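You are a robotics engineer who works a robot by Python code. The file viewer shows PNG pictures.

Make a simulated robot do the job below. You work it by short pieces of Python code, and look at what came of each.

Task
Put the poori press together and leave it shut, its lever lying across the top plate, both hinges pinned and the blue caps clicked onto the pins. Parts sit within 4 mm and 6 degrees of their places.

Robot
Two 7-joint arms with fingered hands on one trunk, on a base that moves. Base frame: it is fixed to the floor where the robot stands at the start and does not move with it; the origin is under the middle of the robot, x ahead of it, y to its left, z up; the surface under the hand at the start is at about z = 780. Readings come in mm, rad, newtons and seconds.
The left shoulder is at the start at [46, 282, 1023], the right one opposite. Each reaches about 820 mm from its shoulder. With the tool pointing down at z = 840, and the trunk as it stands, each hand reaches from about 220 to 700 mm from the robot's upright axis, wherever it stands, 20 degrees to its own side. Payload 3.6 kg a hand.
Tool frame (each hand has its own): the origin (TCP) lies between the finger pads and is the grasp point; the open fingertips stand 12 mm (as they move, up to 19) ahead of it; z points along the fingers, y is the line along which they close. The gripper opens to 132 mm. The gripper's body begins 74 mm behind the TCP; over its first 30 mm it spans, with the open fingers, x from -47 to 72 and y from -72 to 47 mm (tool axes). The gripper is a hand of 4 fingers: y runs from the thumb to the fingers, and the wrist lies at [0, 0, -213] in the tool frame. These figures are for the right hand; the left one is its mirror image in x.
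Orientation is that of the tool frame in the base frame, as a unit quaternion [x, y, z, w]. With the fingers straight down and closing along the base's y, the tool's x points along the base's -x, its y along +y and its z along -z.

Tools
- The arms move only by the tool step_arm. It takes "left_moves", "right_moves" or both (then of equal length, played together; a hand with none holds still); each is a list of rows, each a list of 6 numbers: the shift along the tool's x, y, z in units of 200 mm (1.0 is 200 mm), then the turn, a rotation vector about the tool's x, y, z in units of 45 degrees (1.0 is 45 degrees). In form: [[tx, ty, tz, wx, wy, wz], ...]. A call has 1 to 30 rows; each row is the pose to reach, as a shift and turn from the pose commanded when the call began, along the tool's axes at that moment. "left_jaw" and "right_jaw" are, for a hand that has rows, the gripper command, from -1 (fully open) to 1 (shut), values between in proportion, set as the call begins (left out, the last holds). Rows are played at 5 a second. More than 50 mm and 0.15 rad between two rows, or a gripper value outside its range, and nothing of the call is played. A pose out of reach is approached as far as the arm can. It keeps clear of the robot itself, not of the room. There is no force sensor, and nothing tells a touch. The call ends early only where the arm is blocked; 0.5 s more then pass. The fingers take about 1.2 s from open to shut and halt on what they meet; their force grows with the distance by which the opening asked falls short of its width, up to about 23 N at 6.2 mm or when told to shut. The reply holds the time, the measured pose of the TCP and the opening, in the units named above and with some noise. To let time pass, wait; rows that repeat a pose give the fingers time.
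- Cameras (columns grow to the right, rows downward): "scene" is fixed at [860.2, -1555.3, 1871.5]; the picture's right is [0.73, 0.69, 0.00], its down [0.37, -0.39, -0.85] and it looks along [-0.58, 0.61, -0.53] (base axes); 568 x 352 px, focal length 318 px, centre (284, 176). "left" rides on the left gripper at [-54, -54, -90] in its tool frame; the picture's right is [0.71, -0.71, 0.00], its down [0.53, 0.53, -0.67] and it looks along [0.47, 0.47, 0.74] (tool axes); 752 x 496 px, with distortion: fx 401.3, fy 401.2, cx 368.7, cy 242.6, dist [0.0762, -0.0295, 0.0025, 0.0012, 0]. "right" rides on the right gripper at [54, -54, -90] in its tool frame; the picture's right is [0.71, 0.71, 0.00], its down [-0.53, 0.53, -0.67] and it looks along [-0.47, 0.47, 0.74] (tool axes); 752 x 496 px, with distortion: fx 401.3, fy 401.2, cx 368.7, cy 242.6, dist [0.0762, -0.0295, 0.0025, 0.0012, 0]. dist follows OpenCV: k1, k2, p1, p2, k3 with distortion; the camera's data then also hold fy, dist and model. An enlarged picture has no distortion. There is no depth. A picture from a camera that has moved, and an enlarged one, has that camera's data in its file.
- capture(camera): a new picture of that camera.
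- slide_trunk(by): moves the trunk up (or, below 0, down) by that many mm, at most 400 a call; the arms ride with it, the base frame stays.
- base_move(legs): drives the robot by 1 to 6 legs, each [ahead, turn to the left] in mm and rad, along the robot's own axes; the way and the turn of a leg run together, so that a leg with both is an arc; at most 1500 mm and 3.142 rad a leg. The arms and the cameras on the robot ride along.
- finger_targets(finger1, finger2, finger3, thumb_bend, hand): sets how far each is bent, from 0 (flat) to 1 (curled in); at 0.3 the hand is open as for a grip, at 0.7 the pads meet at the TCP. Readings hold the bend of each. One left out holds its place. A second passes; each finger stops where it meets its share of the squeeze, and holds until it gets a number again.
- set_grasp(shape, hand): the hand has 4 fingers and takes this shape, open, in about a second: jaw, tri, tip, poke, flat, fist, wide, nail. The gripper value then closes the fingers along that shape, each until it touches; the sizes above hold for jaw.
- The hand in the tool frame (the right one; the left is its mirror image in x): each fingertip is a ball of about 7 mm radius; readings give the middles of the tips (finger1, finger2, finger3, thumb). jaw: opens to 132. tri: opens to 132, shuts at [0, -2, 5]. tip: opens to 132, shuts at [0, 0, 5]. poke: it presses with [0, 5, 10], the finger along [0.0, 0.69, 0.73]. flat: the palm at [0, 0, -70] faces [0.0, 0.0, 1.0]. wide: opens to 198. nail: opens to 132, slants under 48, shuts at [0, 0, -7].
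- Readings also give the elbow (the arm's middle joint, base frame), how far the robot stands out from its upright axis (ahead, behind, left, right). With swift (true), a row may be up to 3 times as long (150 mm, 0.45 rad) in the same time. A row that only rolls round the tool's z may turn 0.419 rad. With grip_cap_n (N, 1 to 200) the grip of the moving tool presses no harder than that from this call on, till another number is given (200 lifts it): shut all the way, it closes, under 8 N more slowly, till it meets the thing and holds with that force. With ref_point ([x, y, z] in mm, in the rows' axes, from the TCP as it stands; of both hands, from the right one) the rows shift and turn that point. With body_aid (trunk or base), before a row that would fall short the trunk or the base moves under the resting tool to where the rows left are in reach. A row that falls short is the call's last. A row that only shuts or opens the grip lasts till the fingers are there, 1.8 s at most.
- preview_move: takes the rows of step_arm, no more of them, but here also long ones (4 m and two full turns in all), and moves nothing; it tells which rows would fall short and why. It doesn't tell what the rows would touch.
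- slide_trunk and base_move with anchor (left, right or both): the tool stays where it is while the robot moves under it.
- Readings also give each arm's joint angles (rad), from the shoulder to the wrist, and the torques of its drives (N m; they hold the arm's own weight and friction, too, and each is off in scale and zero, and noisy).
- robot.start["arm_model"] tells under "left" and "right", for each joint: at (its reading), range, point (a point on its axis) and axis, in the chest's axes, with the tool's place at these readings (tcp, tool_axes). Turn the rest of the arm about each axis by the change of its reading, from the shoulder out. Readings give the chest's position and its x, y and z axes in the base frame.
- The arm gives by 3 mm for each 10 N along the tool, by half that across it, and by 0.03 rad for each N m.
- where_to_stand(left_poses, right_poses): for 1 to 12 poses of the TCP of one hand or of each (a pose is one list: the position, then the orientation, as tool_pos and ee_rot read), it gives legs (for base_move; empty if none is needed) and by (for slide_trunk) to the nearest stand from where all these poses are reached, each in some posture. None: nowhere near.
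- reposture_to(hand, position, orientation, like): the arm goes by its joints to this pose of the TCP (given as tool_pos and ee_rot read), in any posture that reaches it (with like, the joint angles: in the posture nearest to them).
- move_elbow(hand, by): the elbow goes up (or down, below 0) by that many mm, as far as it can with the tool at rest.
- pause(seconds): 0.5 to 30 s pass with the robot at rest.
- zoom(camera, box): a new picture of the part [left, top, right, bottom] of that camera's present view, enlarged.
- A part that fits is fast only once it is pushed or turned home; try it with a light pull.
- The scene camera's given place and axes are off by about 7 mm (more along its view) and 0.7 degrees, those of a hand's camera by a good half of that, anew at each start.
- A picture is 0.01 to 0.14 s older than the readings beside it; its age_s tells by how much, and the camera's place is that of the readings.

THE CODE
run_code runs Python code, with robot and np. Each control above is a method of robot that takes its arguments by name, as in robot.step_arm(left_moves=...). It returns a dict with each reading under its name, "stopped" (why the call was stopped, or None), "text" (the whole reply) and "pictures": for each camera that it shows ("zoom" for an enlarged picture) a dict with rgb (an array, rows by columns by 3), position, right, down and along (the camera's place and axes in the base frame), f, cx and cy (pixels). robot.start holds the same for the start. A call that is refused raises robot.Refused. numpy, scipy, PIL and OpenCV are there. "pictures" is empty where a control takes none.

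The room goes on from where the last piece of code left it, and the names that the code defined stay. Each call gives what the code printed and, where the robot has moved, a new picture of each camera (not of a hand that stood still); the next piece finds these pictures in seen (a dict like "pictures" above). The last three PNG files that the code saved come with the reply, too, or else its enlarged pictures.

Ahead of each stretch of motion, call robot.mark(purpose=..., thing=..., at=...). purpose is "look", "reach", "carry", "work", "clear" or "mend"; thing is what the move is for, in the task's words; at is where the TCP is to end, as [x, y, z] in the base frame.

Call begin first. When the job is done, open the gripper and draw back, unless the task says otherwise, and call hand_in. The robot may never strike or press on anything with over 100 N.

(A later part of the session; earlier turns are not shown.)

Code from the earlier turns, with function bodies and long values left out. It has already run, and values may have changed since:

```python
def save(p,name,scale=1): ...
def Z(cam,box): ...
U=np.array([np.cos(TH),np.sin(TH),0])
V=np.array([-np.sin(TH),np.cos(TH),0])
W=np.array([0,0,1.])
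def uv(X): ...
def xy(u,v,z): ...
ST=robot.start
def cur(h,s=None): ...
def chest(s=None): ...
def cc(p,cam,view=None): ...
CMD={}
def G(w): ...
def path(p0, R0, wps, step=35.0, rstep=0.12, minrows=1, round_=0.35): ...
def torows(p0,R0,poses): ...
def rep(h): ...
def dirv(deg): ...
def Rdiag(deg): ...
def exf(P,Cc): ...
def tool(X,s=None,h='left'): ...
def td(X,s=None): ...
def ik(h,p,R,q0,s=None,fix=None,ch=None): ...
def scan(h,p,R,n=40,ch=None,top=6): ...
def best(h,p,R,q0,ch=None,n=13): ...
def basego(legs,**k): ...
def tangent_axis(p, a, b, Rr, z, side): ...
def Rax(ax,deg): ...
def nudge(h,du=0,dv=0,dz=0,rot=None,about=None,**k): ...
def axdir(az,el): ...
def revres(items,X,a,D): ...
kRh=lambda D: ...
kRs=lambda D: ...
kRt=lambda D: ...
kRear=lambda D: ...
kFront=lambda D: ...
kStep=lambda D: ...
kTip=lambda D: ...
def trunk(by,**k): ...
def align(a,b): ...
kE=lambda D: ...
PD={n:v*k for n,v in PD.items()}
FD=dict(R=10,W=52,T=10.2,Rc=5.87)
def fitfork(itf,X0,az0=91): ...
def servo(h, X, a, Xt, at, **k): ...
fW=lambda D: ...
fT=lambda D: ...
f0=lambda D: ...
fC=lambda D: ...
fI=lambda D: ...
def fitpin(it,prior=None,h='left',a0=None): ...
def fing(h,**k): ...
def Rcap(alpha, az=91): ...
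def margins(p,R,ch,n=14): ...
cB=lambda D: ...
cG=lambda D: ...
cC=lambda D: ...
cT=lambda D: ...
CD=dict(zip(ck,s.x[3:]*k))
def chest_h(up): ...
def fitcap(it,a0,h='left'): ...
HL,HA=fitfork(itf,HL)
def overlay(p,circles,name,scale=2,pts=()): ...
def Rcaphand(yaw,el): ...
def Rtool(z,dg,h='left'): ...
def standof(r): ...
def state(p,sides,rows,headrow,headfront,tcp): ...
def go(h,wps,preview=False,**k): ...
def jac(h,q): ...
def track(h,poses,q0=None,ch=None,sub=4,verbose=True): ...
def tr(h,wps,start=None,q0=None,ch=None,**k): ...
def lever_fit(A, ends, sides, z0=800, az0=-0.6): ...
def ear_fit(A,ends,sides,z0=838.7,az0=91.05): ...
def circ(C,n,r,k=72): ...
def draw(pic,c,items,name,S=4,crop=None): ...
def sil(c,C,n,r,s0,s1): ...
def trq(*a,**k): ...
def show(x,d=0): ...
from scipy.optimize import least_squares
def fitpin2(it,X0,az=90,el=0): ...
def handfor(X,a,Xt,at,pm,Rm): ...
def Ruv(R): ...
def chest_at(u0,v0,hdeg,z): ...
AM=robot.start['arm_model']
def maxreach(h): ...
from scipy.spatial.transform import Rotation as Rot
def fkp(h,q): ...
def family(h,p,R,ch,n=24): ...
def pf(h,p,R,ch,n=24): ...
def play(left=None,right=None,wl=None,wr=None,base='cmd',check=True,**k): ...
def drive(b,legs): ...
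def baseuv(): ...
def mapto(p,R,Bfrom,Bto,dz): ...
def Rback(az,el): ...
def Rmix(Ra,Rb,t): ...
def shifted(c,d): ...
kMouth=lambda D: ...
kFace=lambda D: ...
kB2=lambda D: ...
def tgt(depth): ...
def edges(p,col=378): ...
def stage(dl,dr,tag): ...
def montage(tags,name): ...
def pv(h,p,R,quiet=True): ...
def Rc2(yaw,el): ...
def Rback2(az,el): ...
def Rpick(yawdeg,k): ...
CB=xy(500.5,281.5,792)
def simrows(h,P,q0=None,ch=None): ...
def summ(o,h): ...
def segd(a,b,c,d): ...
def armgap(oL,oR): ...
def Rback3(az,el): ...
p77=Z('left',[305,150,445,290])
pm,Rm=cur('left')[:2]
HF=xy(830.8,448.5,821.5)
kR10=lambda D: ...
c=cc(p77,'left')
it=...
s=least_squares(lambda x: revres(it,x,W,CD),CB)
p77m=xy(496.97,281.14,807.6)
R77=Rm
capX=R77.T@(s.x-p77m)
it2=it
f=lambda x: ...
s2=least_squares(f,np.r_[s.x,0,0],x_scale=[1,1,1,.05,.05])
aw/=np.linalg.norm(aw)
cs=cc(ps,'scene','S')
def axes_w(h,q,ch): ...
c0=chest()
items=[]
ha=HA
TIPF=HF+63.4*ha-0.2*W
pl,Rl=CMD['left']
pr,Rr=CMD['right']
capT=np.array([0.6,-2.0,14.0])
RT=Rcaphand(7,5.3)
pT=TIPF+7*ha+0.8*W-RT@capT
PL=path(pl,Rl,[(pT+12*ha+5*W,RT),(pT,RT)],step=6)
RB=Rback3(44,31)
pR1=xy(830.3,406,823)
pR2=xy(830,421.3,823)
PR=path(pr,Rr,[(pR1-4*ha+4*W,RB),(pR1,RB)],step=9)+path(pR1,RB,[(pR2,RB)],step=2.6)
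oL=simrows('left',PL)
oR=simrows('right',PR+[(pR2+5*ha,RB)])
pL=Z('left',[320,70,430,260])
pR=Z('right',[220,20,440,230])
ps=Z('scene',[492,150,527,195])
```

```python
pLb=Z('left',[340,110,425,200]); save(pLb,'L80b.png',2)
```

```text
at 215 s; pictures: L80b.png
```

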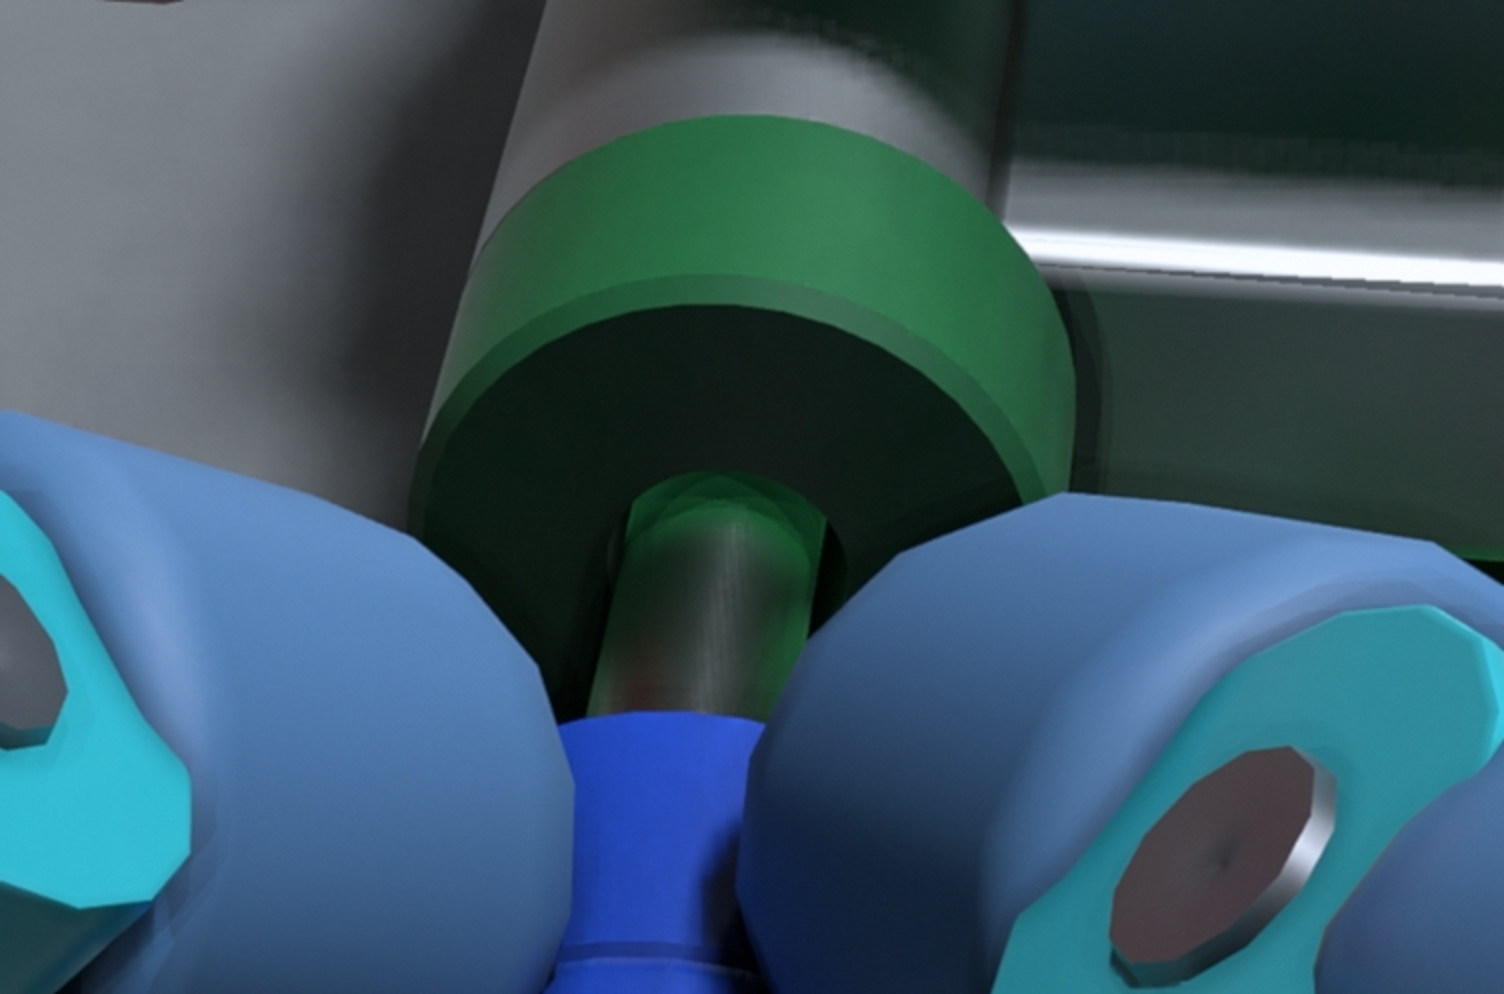

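```python
cL=cc(pL,'left'); cLb=cc(pLb,'left')
itf=[(cLb,'rim',fI,[(755,114),(480,245),(1000,215),(1076,395),(600,150),(900,150)]),(cLb,'rim',fW,[(715,273),(408,510),(500,345),(950,362),(1040,490)]),(cLb,'side',kE,[(455,325),(425,430)])]
s=least_squares(lambda x: revres(itf,x,HA,FD),HF); HFl=s.x; print('hole',uv(HFl),np.round(s.fun,2))
itp=[(cLb,'side',kRt,[(630,515),(587,712),(826,520),(808,635)])]
s=least_squares(lambda x: revres(itp,HFl+x[0]*U+x[1]*W,HA,PD),[0,0]); print('pin off axis',s.x,np.round(s.fun,2))
pm,Rm=cur('left')[:2]
itc=[(cLb,'rim',kB2,[(680,711)]),(cL,'rim',cG,[(740,659)]),(cL,'rim',cC,[(730,716),(570,830),(911,845)]),(cL,'rim',cT,[(601,858),(869,875),(728,781),(745,963)])]
f=lambda x: revres(itc,x[:3],axdir(x[3],x[4]),CD)
s=least_squares(f,np.r_[pm+Rm@capT,91,0]); Xc2=s.x[:3]; ac2=axdir(s.x[3],s.x[4]); print('cap',uv(Xc2),s.x[3:],np.round(s.fun,2),Rm.T@(Xc2-pm))
Tp=HFl+63.2*HA
for X_ in (Xc2,pm+Rm@capT):
    d=X_-Tp; print('mouth-tip',d@np.cross(HA,W),d@HA,d[2])
print(uv(cLb['position']))
```

```text
hole [830.39 448.42 821.04] [ 0.04  0.17  0.15  0.01 -0.09  0.01  0.03 -0.05 -0.08 -0.08 -0.13 -0.04 -0.02]
pin off axis [ 0.46 -1.31] [ 0.01 -0.01 -0.02  0.02]
cap [827.12 522.29 824.16] [91.63  0.39] [-0.   -0.06 -0.05 -0.18 -0.18  0.3   0.3   0.06 -0.02] [ 0.99 -1.7   9.47]
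mouth-tip -1.88885206510233 10.723888631686563 3.1164341785117813
mouth-tip -1.2901846789232088 6.204469110249084 3.1944173311028408
[815.9  612.09 901.92]
at 215 s; pictures: none, as the robot has not moved
```

```python
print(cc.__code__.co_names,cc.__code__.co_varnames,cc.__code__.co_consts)
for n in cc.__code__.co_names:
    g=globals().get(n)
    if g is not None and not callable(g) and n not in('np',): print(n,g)
pf_=robot.capture(camera='left')['pictures']['left']
print(Rm.T@(np.array(pf_['position'])-pm), Rm.T@(np.array(pL['position'])-pm), Rm.T@(np.array(pLb['position'])-pm), Rm.T@(cLb['position']-pm))
print(Rm.T@np.array(pf_['along']),Rm.T@np.array(pf_['right']))
```

```text
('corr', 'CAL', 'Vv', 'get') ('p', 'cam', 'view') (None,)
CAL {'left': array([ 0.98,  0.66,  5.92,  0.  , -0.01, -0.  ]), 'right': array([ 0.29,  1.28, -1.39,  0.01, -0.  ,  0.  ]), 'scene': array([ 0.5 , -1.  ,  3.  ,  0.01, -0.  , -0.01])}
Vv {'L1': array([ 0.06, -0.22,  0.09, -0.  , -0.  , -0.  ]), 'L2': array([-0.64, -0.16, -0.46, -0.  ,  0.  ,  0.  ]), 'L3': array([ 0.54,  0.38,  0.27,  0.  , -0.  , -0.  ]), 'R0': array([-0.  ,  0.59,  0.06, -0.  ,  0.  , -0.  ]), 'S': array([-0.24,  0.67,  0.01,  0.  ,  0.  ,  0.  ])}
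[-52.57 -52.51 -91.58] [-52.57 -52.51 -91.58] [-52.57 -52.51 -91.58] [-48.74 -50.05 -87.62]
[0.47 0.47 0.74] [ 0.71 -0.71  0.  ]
at 215 s; pictures: none, as the robot has not moved
```

```python
def tcp_of(p):
    Rc_=np.array([p['right'],p['down'],p['along']],float)
    return None
def handpose(praw,Rm_):
    return np.array(praw['position'],float)-Rm_@np.array([-54,-54,-90.])
def capfit(itc,ph,Rm_,x0,wt=1.0):
    Tm=ph+Rm_@np.array([0,0,5.2])
    def f(x):
        a=axdir(x[3],x[4]); d=Tm-x[:3]; e=d-(d@a)*a
        return np.r_[revres(itc,x[:3],a,CD),wt*e]
    s=least_squares(f,x0); X=s.x[:3]; a=axdir(s.x[3],s.x[4])
    print('cap',uv(X),s.x[3:],'in hand',Rm_.T@(X-ph),Rm_.T@(-a),np.round(s.fun,2)); return X,a
ph=handpose(pLb,Rm); print(uv(ph))
for wt in (0.01,0.3,1.0):
    X_,a_=capfit(itc,ph,Rm,np.r_[Xc2,91,0],wt); d=X_-Tp; print('   mouth-tip',round(d@np.cross(HA,W),2),round(d@HA,2),round(d[2],2))
# the picture of the pick, cap still standing on the board
c=cc(p77,'left'); ph77=handpose(p77,R77); print('77 tcp',uv(ph77))
it=[(c,'rim',kB2,[(750,173)]),(c,'rim',cG,[(735,325)]),(c,'rim',cC,[(725,400),(508,555),(965,580)]),(c,'rim',cT,[(549,595),(908,618),(718,479),(745,737)])]
def f(x,wt):
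    a=np.array([x[3],x[4],1]); a/=np.linalg.norm(a); d=ph77+R77@[0,0,5.2]-x[:3]; return np.r_[revres(it,x[:3],a,CD),wt*(d-(d@a)*a)]
for wt in (0.01,1.0):
    s=least_squares(lambda x:f(x,wt),np.r_[CB,0,0],x_scale=[1,1,1,.05,.05]); a=np.r_[s.x[3:],1]; a/=np.linalg.norm(a); print(uv(s.x[:3]),R77.T@(s.x[:3]-ph77),R77.T@(-a),np.round(s.fun,2))
```

```text
[827.51 533.68 822.59]
cap [827.13 522.29 824.16] [91.64  0.39] in hand [-0.44 -3.18 11.05] [ 0.02 -0.13  0.99] [-0.   -0.06 -0.05 -0.18 -0.18  0.3   0.3   0.06 -0.02  0.01  0.   -0.02]
   mouth-tip -1.88 10.72 3.11
cap [828.24 521.15 822.93] [95.14  0.78] in hand [-0.34 -1.73 12.43] [-0.02 -0.09  1.  ] [ 0.19 -0.   -0.05 -0.2  -0.02  0.43  0.3   0.02  0.14  0.18  0.06 -0.27]
   mouth-tip -0.79 9.56 1.89
cap [829.17 520.47 822.14] [98.16  1.01] in hand [-0.41 -0.64 13.3 ] [-0.05 -0.05  1.  ] [ 0.34  0.04 -0.04 -0.21  0.16  0.54  0.33  0.    0.25  0.19  0.07 -0.16]
   mouth-tip 0.12 8.87 1.1
77 tcp [497.79 281.05 807.07]
[496.6  280.95 795.07] [ 0.28 -3.26 11.6 ] [ 0.05 -0.12  0.99] [ 0.06 -0.13 -0.16 -0.19 -0.19  0.28  0.28  0.24  0.02  0.02  0.    0.  ]
[499.79 280.22 793.74] [-0.39 -0.36 13.49] [-0.06 -0.    1.  ] [ 0.39 -0.03 -0.15 -0.3   0.24  0.55  0.28  0.22  0.24  0.36 -0.04  0.07]
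at 215 s; pictures: none, as the robot has not moved
```

```python
a=pLb['rgb'].astype(float); bl=a[:,:,2]-a[:,:,1]
pts=[]
for col in range(284,380,8):
    prof=bl[340:375,col-1:col+2].mean(1); k=np.argmax(prof>60); t=(60-prof[k-1])/(prof[k]-prof[k-1]); pts.append((2*col+0.5,2*(340+k-1+t)+0.5))
print(np.round(pts,1).tolist())
itc2=[(cLb,'rim',kB2,pts)]+itc[1:]
dg=(Rm[:,0]+Rm[:,1])/np.sqrt(2)
for zin in (None,13.3,14.3):
    def f(x):
        a_=axdir(x[3],x[4]); r=revres(itc2,x[:3],a_,CD)
        return r if zin is None else np.r_[r,5*((x[:3]-ph)@Rm[:,2]-zin)]
    s=least_squares(f,np.r_[Xc2,91,0]); X_=s.x[:3]; d=X_-Tp; t=Rm.T@(X_-ph)
    print(zin,uv(X_),s.x[3:],'diag %.2f lat %.2f z %.2f'%((t[0]+t[1])/2**.5,(t[0]-t[1])/2**.5,t[2]),'mouth-tip',round(d@np.cross(HA,W),2),round(d@HA,2),round(d[2],2),np.abs(s.fun).max().round(2))
```

```text
[[568.5, 721.8], [584.5, 717.9], [600.5, 716.2], [616.5, 713.7], [632.5, 711.1], [648.5, 710.7], [664.5, 710.8], [680.5, 710.8], [696.5, 712.3], [712.5, 714.1], [728.5, 715.7], [744.5, 718.0]]
None [827.44 522.22 824.08] [92.76  0.39] diag -2.50 lat 1.63 z 11.17 mouth-tip -1.57 10.64 3.03 0.31
13.3 [828.11 520.29 822.64] [94.23 -0.55] diag -1.25 lat 1.24 z 13.29 mouth-tip -0.94 8.7 1.6 0.49
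14.3 [828.33 519.37 821.97] [94.61 -1.03] diag -0.66 lat 1.14 z 14.29 mouth-tip -0.73 7.78 0.92 0.66
at 215 s; pictures: none, as the robot has not moved
```

```python
pl,Rl=CMD['left']
Q=Rax(W,-1.2); mouth=pl+Rl@capT
pn=mouth+1.1*U-1.3*W-5*ha+Q@(pl-mouth)
PL=path(pl,Rl,[(pn,Q@Rl)],step=1.4)
robot.mark(purpose='work',thing='second blue cap',at=[float(x) for x in pn-13*ha])
play(left=PL)
pLb2=Z('left',[340,110,425,200]); save(pLb2,'L81b.png',2)
```

```text
t 216.2 stopped None left uv [830.02 528.64 822.  ] z [0.122, -0.988, -0.092] y [0.691, 0.151, -0.707] w 15.6 bend [0.67, 0.67, 0.67, 0.65]
  err [-0.82  0.6   0.89] [-0.03  0.22  0.19]
  tips [[-12.7, 0.5, 5.5], [-0.2, 12.8, 5.3], [12.9, -0.5, 5.3], [0.2, -13.0, 5.2]] 
  q [1.662, 0.761, -1.723, 0.339, 0.384, 1.449, -2.506] tq [16.65, 6.6, 1.88, -2.62, 0.56, 0.12, 0.0] elbow [518.97 706.15 880.2 ] chest [144.88 364.86 881.3 ]
at 216 s; pictures: scene, left, L81b.png
```

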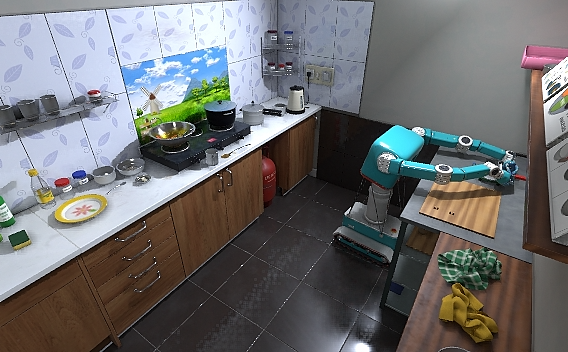

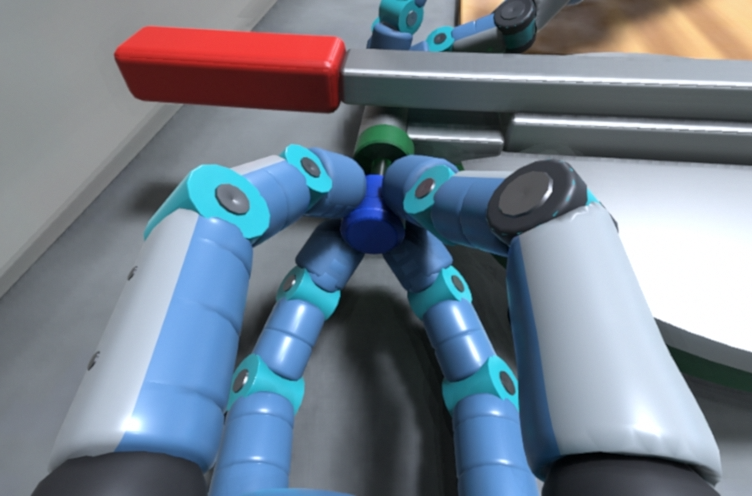

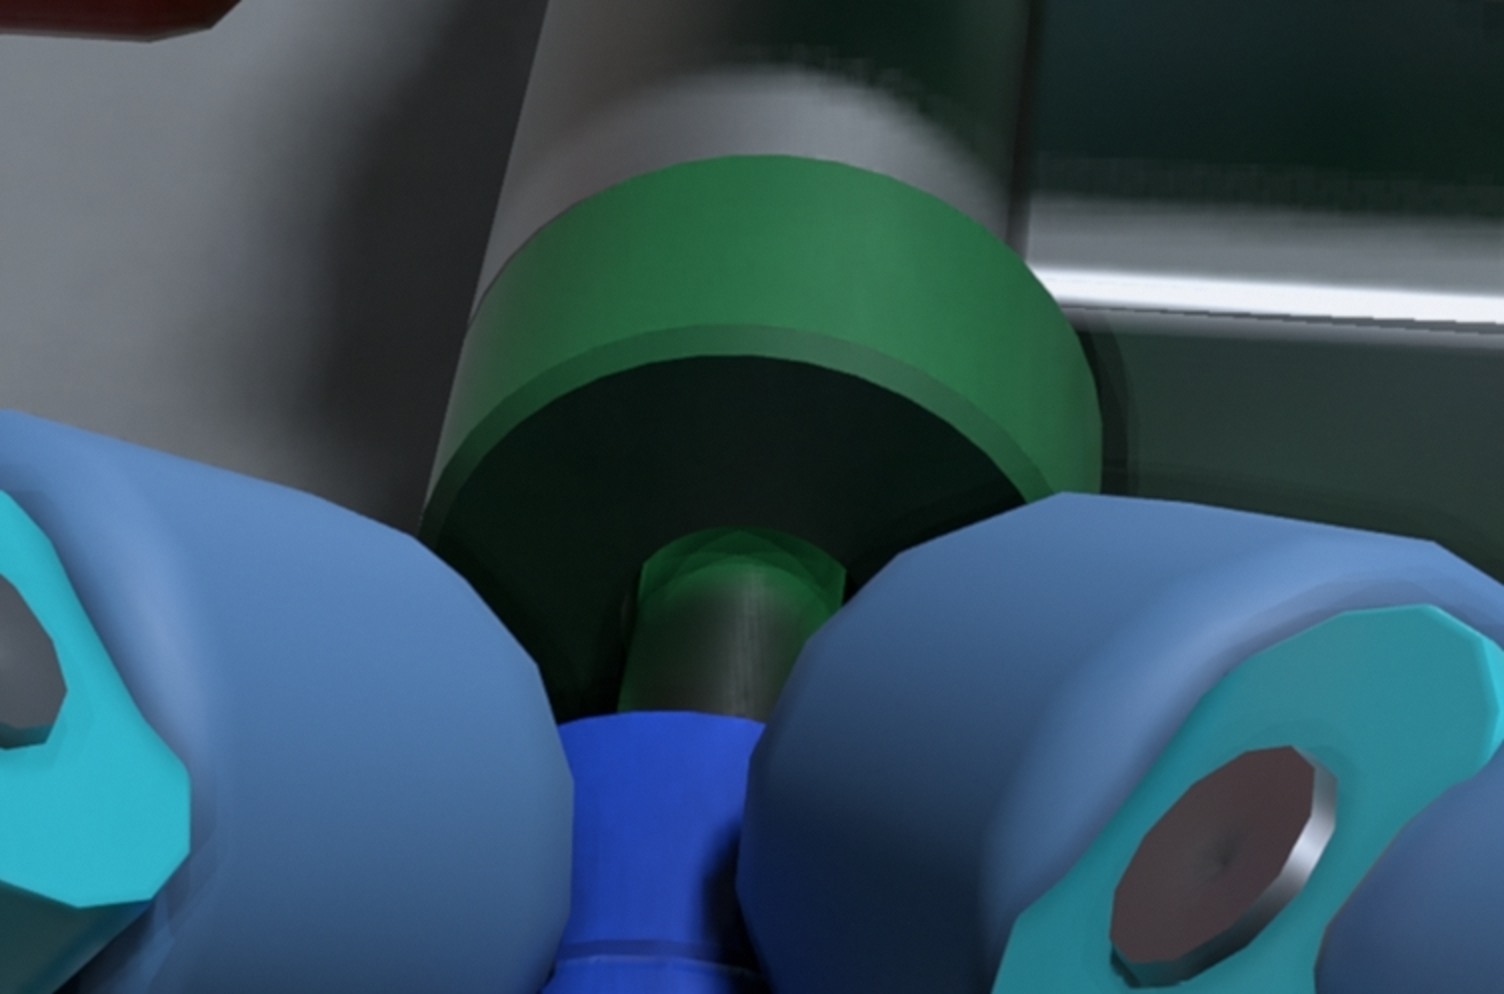

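```python
cN=cc(pLb2,'left')
itf2=[(cN,'rim',fI,[(770,154),(485,290),(1022,255),(1102,440),(610,190),(920,190)]),(cN,'rim',fW,[(740,323),(420,530),(515,395),(975,415),(1050,492)]),(cN,'side',kE,[(462,355),(430,490)])]
s=least_squares(lambda x: revres(itf2,x,HA,FD),HF); HF2=s.x; print('hole',uv(HF2),np.round(s.fun,2))
def camR(c): return np.array([c['right'],c['down'],c['along']]).T
Qc=camR(cN)@camR(cLb).T
for zin in (11.2,13.3,14.3):
    def f(x):
        a_=axdir(x[3],x[4]); return np.r_[revres(itc2,x[:3],a_,CD),5*((x[:3]-ph)@Rm[:,2]-zin)]
    s=least_squares(f,np.r_[Xc2,91,0]); X_=cN['position']+Qc@(s.x[:3]-cLb['position']); a_=Qc@axdir(*s.x[3:])
    d=X_-(HF2+63.2*HA); print(zin,'mouth-tip',round(d@np.cross(HA,W),2),round(d@HA,2),round(d[2],2),'az',round(np.degrees(np.arctan2(a_@V,a_@U)),1),'el',round(np.degrees(np.arcsin(a_[2])),1))
```

```text
hole [830.55 447.08 820.84] [ 0.07  0.14  0.14 -0.01 -0.02  0.02  0.05 -0.05 -0.06 -0.2  -0.08 -0.05 -0.06]
11.2 mouth-tip -0.05 5.03 1.07 az 91.6 el 0.5
13.3 mouth-tip 0.52 3.11 -0.35 az 93.1 el -0.5
14.3 mouth-tip 0.71 2.18 -1.03 az 93.5 el -0.9
at 216 s; pictures: none, as the robot has not moved
```

```python
pl,Rl=CMD['left']; pr,Rr=CMD['right']
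n=8
play(left=[(pl-10.5*ha*(i+1)/n-0.2*U,Rl) for i in range(n)],right=[(pr+0.8*ha*(i+1)/n,Rr) for i in range(n)])
pLb=Z('left',[320,90,425,260]); save(pLb,'L82.png',2)
pR=Z('right',[270,40,420,200]); save(pR,'R82.png',2)
```

```text
t 218.3 stopped None left uv [828.95 516.32 822.5 ] z [0.122, -0.988, -0.092] y [0.691, 0.151, -0.707] w 15.6 bend [0.67, 0.67, 0.67, 0.65]
  err [-1.88 -1.23  1.39] [-0.03  0.22  0.19]
  tips [[-12.7, 0.5, 5.5], [-0.2, 12.8, 5.3], [12.9, -0.5, 5.3], [-0.7, -12.6, 3.5]] 
  q [1.672, 0.791, -1.719, 0.431, 0.379, 1.386, -2.522] tq [17.34, 6.09, 2.07, -1.93, 0.47, 0.63, 0.05] elbow [517.55 711.93 883.3 ] chest [145.06 364.72 881.3 ]
t 218.3 stopped None right uv [831.05 418.62 822.1 ] z [0.619, 0.59, -0.518] y [0.69, -0.724, 0.001] w 0.0 bend [0.7, 0.7, 0.7, 0.72]
  err [ 1.06 -3.48 -0.9 ] [-0.18  0.15 -0.36]
  tips [[4.7, -0.4, 5.4], [0.2, 6.4, 7.3], [-4.3, -0.6, 6.0], [0.5, -3.8, 3.7]] 
  q [1.869, 0.298, -1.215, 0.784, 1.538, -0.623, 1.592] tq [17.01, 0.75, 5.42, 3.14, 0.59, 1.53, -0.02] elbow [471.95 114.14 914.5 ] chest [145.06 364.72 881.3 ]
at 218 s; pictures: scene, left, L82.png, R82.png
```

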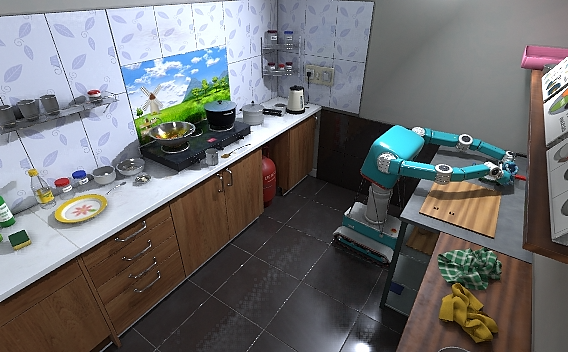

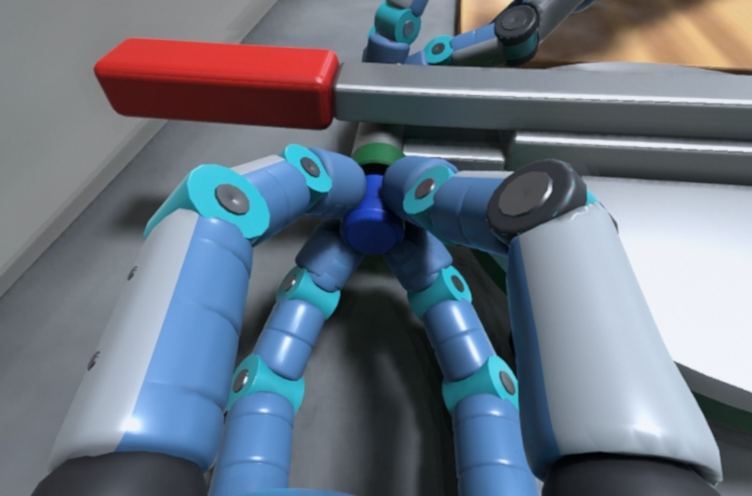

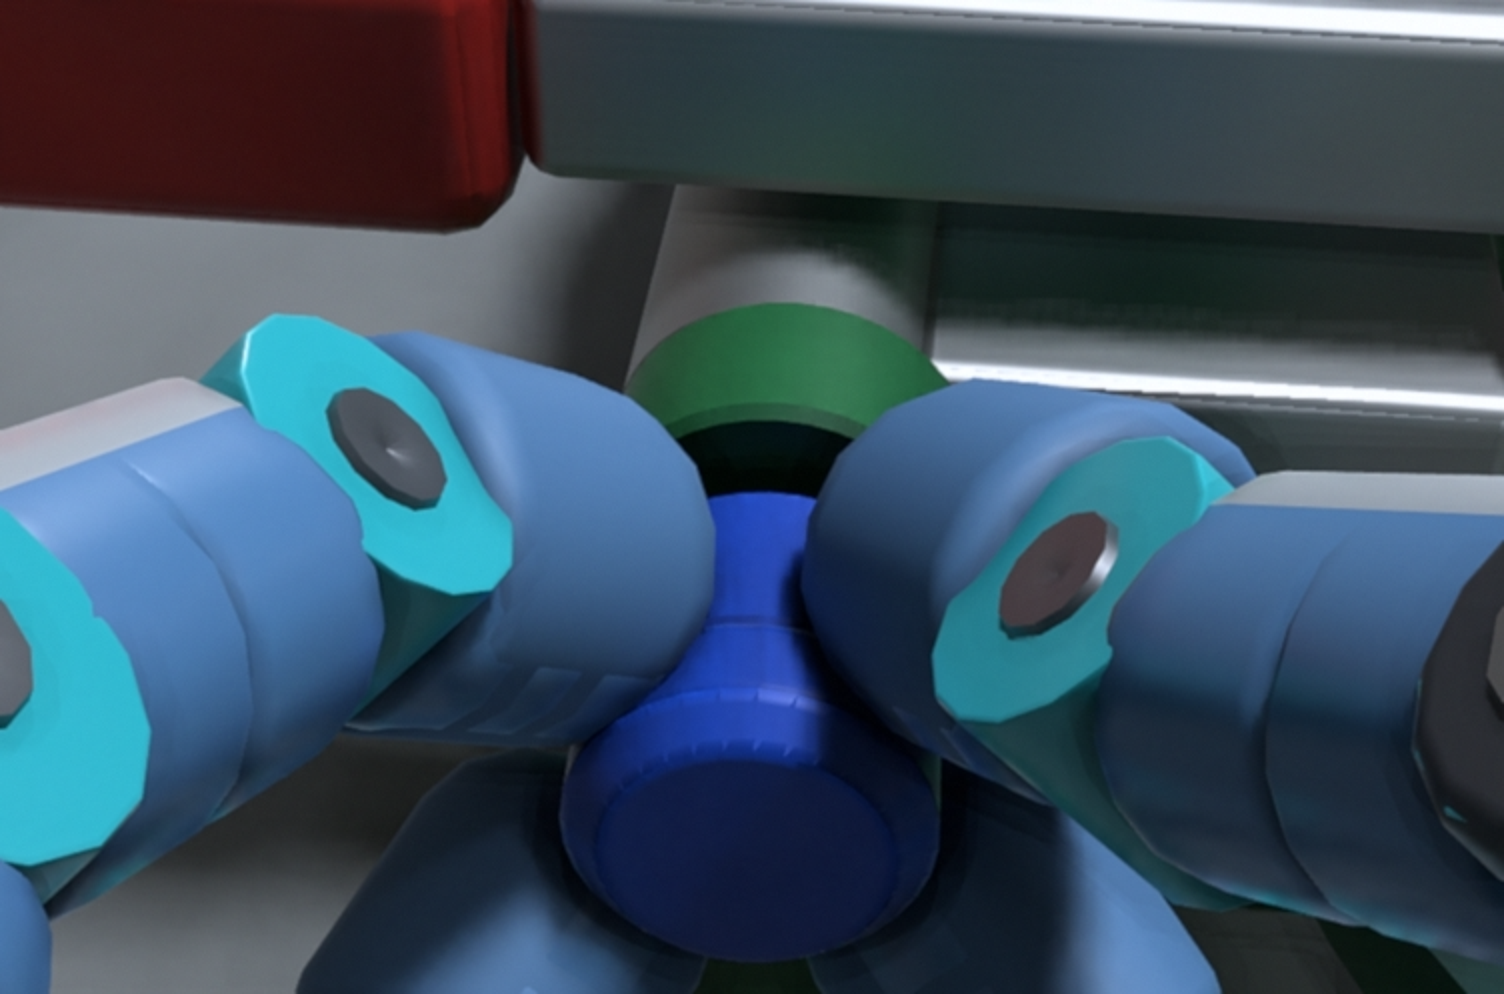

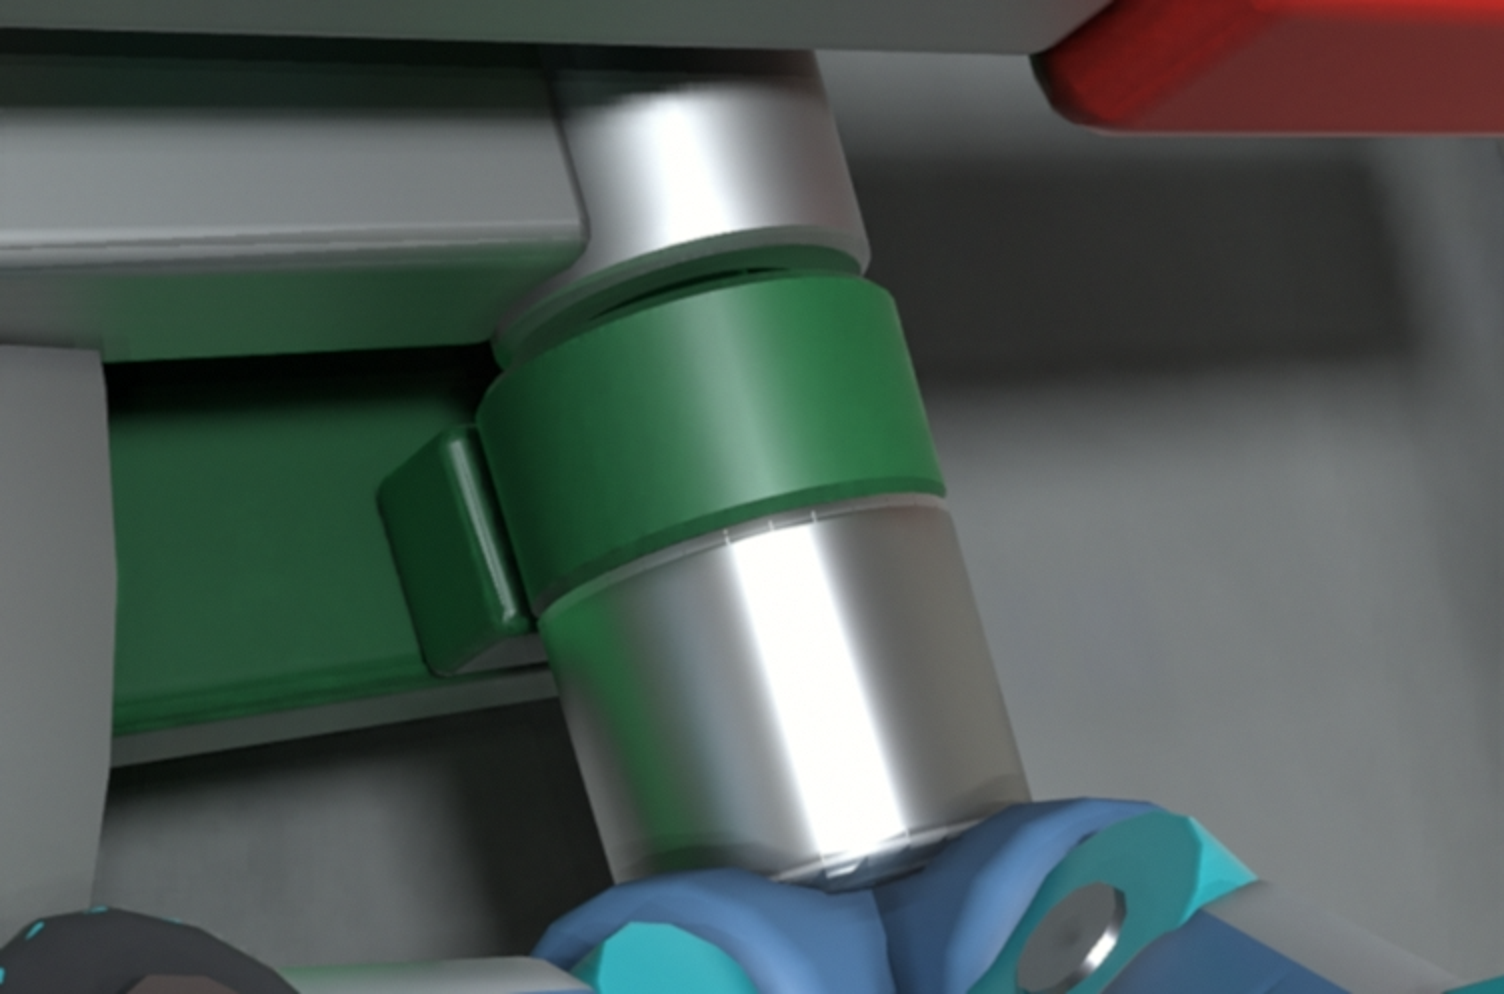

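```python
pl,Rl=CMD['left']; pr,Rr=CMD['right']
n=7
play(left=[(pl-10.5*ha*(i+1)/n,Rl) for i in range(n)],right=[(pr+5*ha*max(0,i-1)/(n-2),Rr) for i in range(n)],wl=0,grip_cap_n=200)
pLb=Z('left',[320,90,425,260]); save(pLb,'L83.png',2)
pR=Z('right',[270,40,420,200]); save(pR,'R83.png',2)
```

```text
t 220.2 stopped None left uv [829.71 512.4  822.7 ] z [0.125, -0.988, -0.094] y [0.691, 0.155, -0.706] w 17.9 bend [0.68, 0.68, 0.68, 0.65]
  err [-1.31  5.35  1.59] [0.06 0.2  0.4 ]
  tips [[-12.3, -0.5, 3.6], [0.3, 12.0, 4.1], [11.9, 0.8, 3.0], [0.2, -10.9, 3.1]] 
  q [1.676, 0.787, -1.714, 0.442, 0.375, 1.368, -2.524] tq [18.4, -0.22, 2.55, 0.5, 0.47, 0.15, 0.04] elbow [515.51 711.92 884.7 ] chest [144.51 365.03 881.4 ]
t 220.2 stopped None right uv [831.13 417.99 822.8 ] z [0.624, 0.585, -0.518] y [0.685, -0.729, 0.001] w 0.0 bend [0.7, 0.7, 0.7, 0.72]
  err [ 1.23 -9.11 -0.2 ] [-0.2   0.1  -0.79]
  tips [[4.7, -0.4, 5.4], [0.2, 6.4, 7.3], [-4.3, -0.6, 6.0], [0.5, -3.8, 3.7]] 
  q [1.869, 0.29, -1.213, 0.766, 1.538, -0.623, 1.587] tq [17.55, -3.75, 5.04, 4.16, 1.03, 1.91, -0.02] elbow [472.23 116.13 913.6 ] chest [144.51 365.03 881.4 ]
at 220 s; pictures: scene, left, L83.png, R83.png
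```

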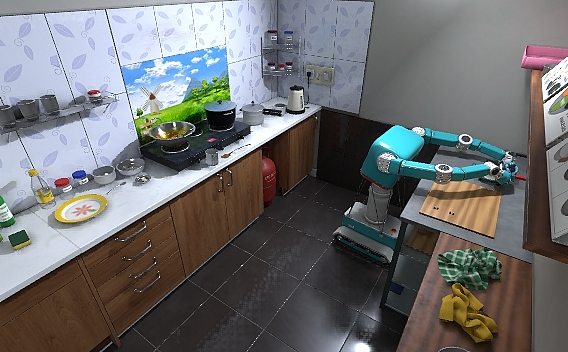

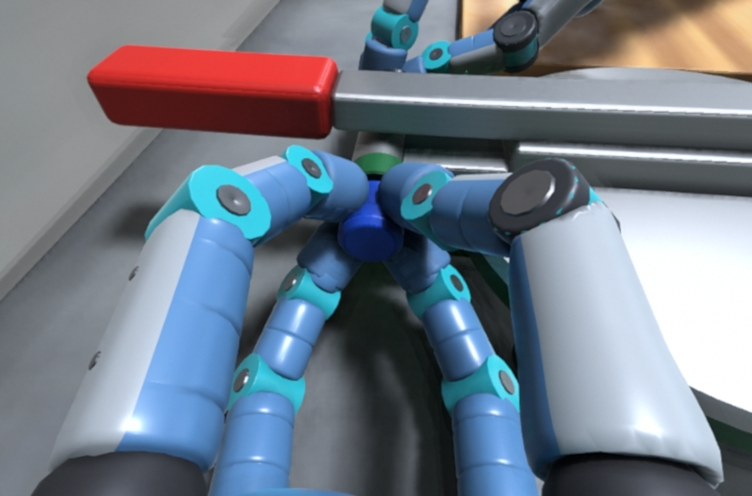

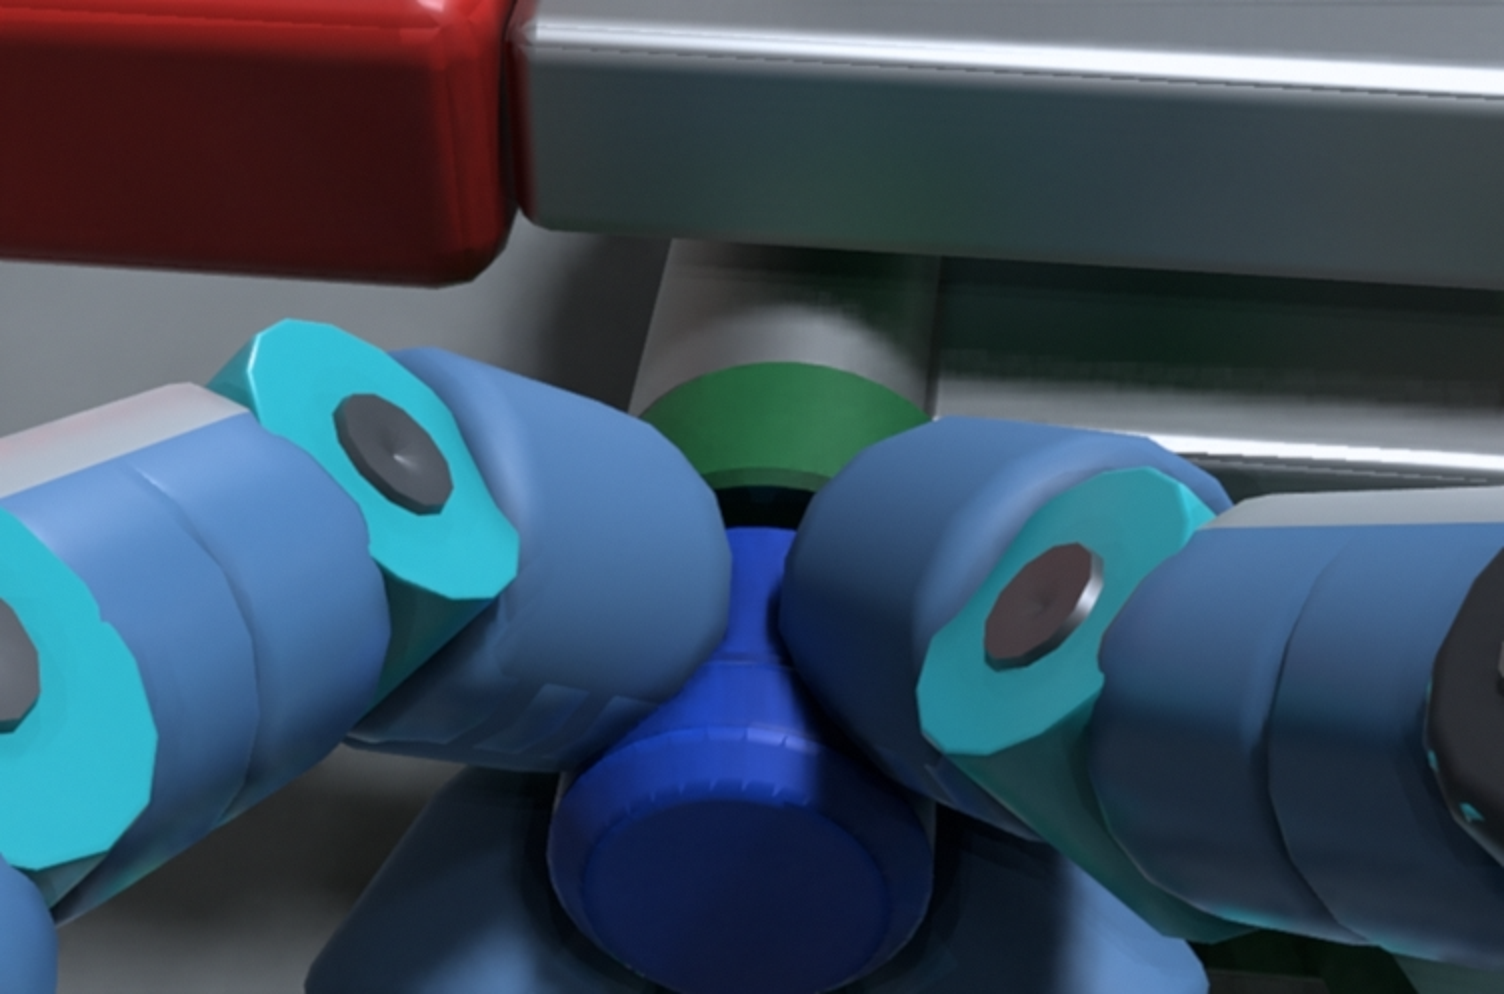

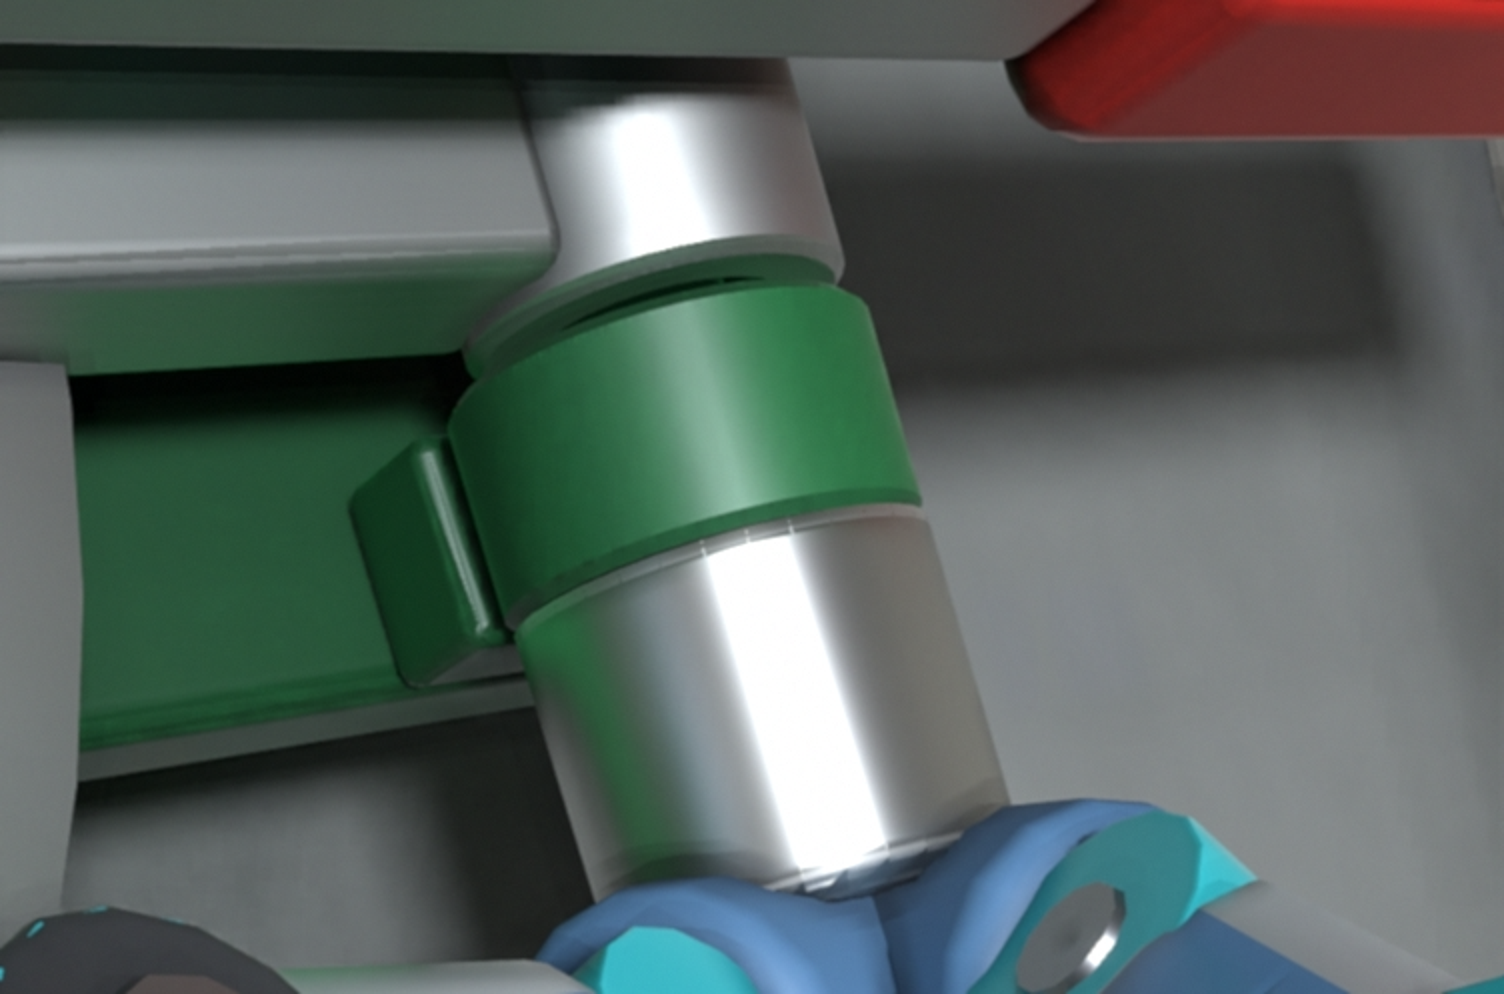

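```python
pl,Rl=CMD['left']; pr,Rr=CMD['right']
n=5
play(left=[(pl-9*ha*(i+1)/n,Rl) for i in range(n)],right=[(pr+9*ha*(i+1)/n,Rr) for i in range(n)])
pLb=Z('left',[320,90,425,260]); save(pLb,'L84.png',2)
pR=Z('right',[270,40,420,200]); save(pR,'R84.png',2)
```

```text
t 221.7 stopped None left uv [831.1  510.09 822.7 ] z [0.128, -0.987, -0.097] y [0.692, 0.159, -0.704] w 18.3 bend [0.68, 0.68, 0.68, 0.65]
  err [-0.09 12.05  1.59] [0.25 0.08 0.57]
  tips [[-11.9, -0.2, 3.1], [0.3, 12.0, 4.1], [11.9, 0.8, 3.0], [0.2, -10.9, 3.1]] 
  q [1.676, 0.789, -1.712, 0.452, 0.37, 1.356, -2.524] tq [21.54, -6.6, 3.56, 3.79, 0.74, -0.23, 0.03] elbow [516.8 713.3 884.4] chest [142.73 363.24 881.6 ]
t 221.7 stopped None right uv [834.12 419.75 823.9 ] z [0.627, 0.577, -0.524] y [0.678, -0.735, 0.004] w 0.0 bend [0.7, 0.7, 0.7, 0.72]
  err [  4.39 -16.34   0.9 ] [-0.55  0.27 -1.28]
  tips [[4.7, -0.4, 5.4], [0.2, 6.4, 7.3], [-4.3, -0.6, 6.0], [0.1, -4.1, 3.0]] 
  q [1.876, 0.272, -1.21, 0.735, 1.534, -0.628, 1.585] tq [20.3, -11.88, 6.73, 8.98, 2.22, 3.02, -0.13] elbow [469.8  120.88 914.8 ] chest [142.73 363.24 881.6 ]
at 222 s; pictures: scene, L84.png, R84.png
```

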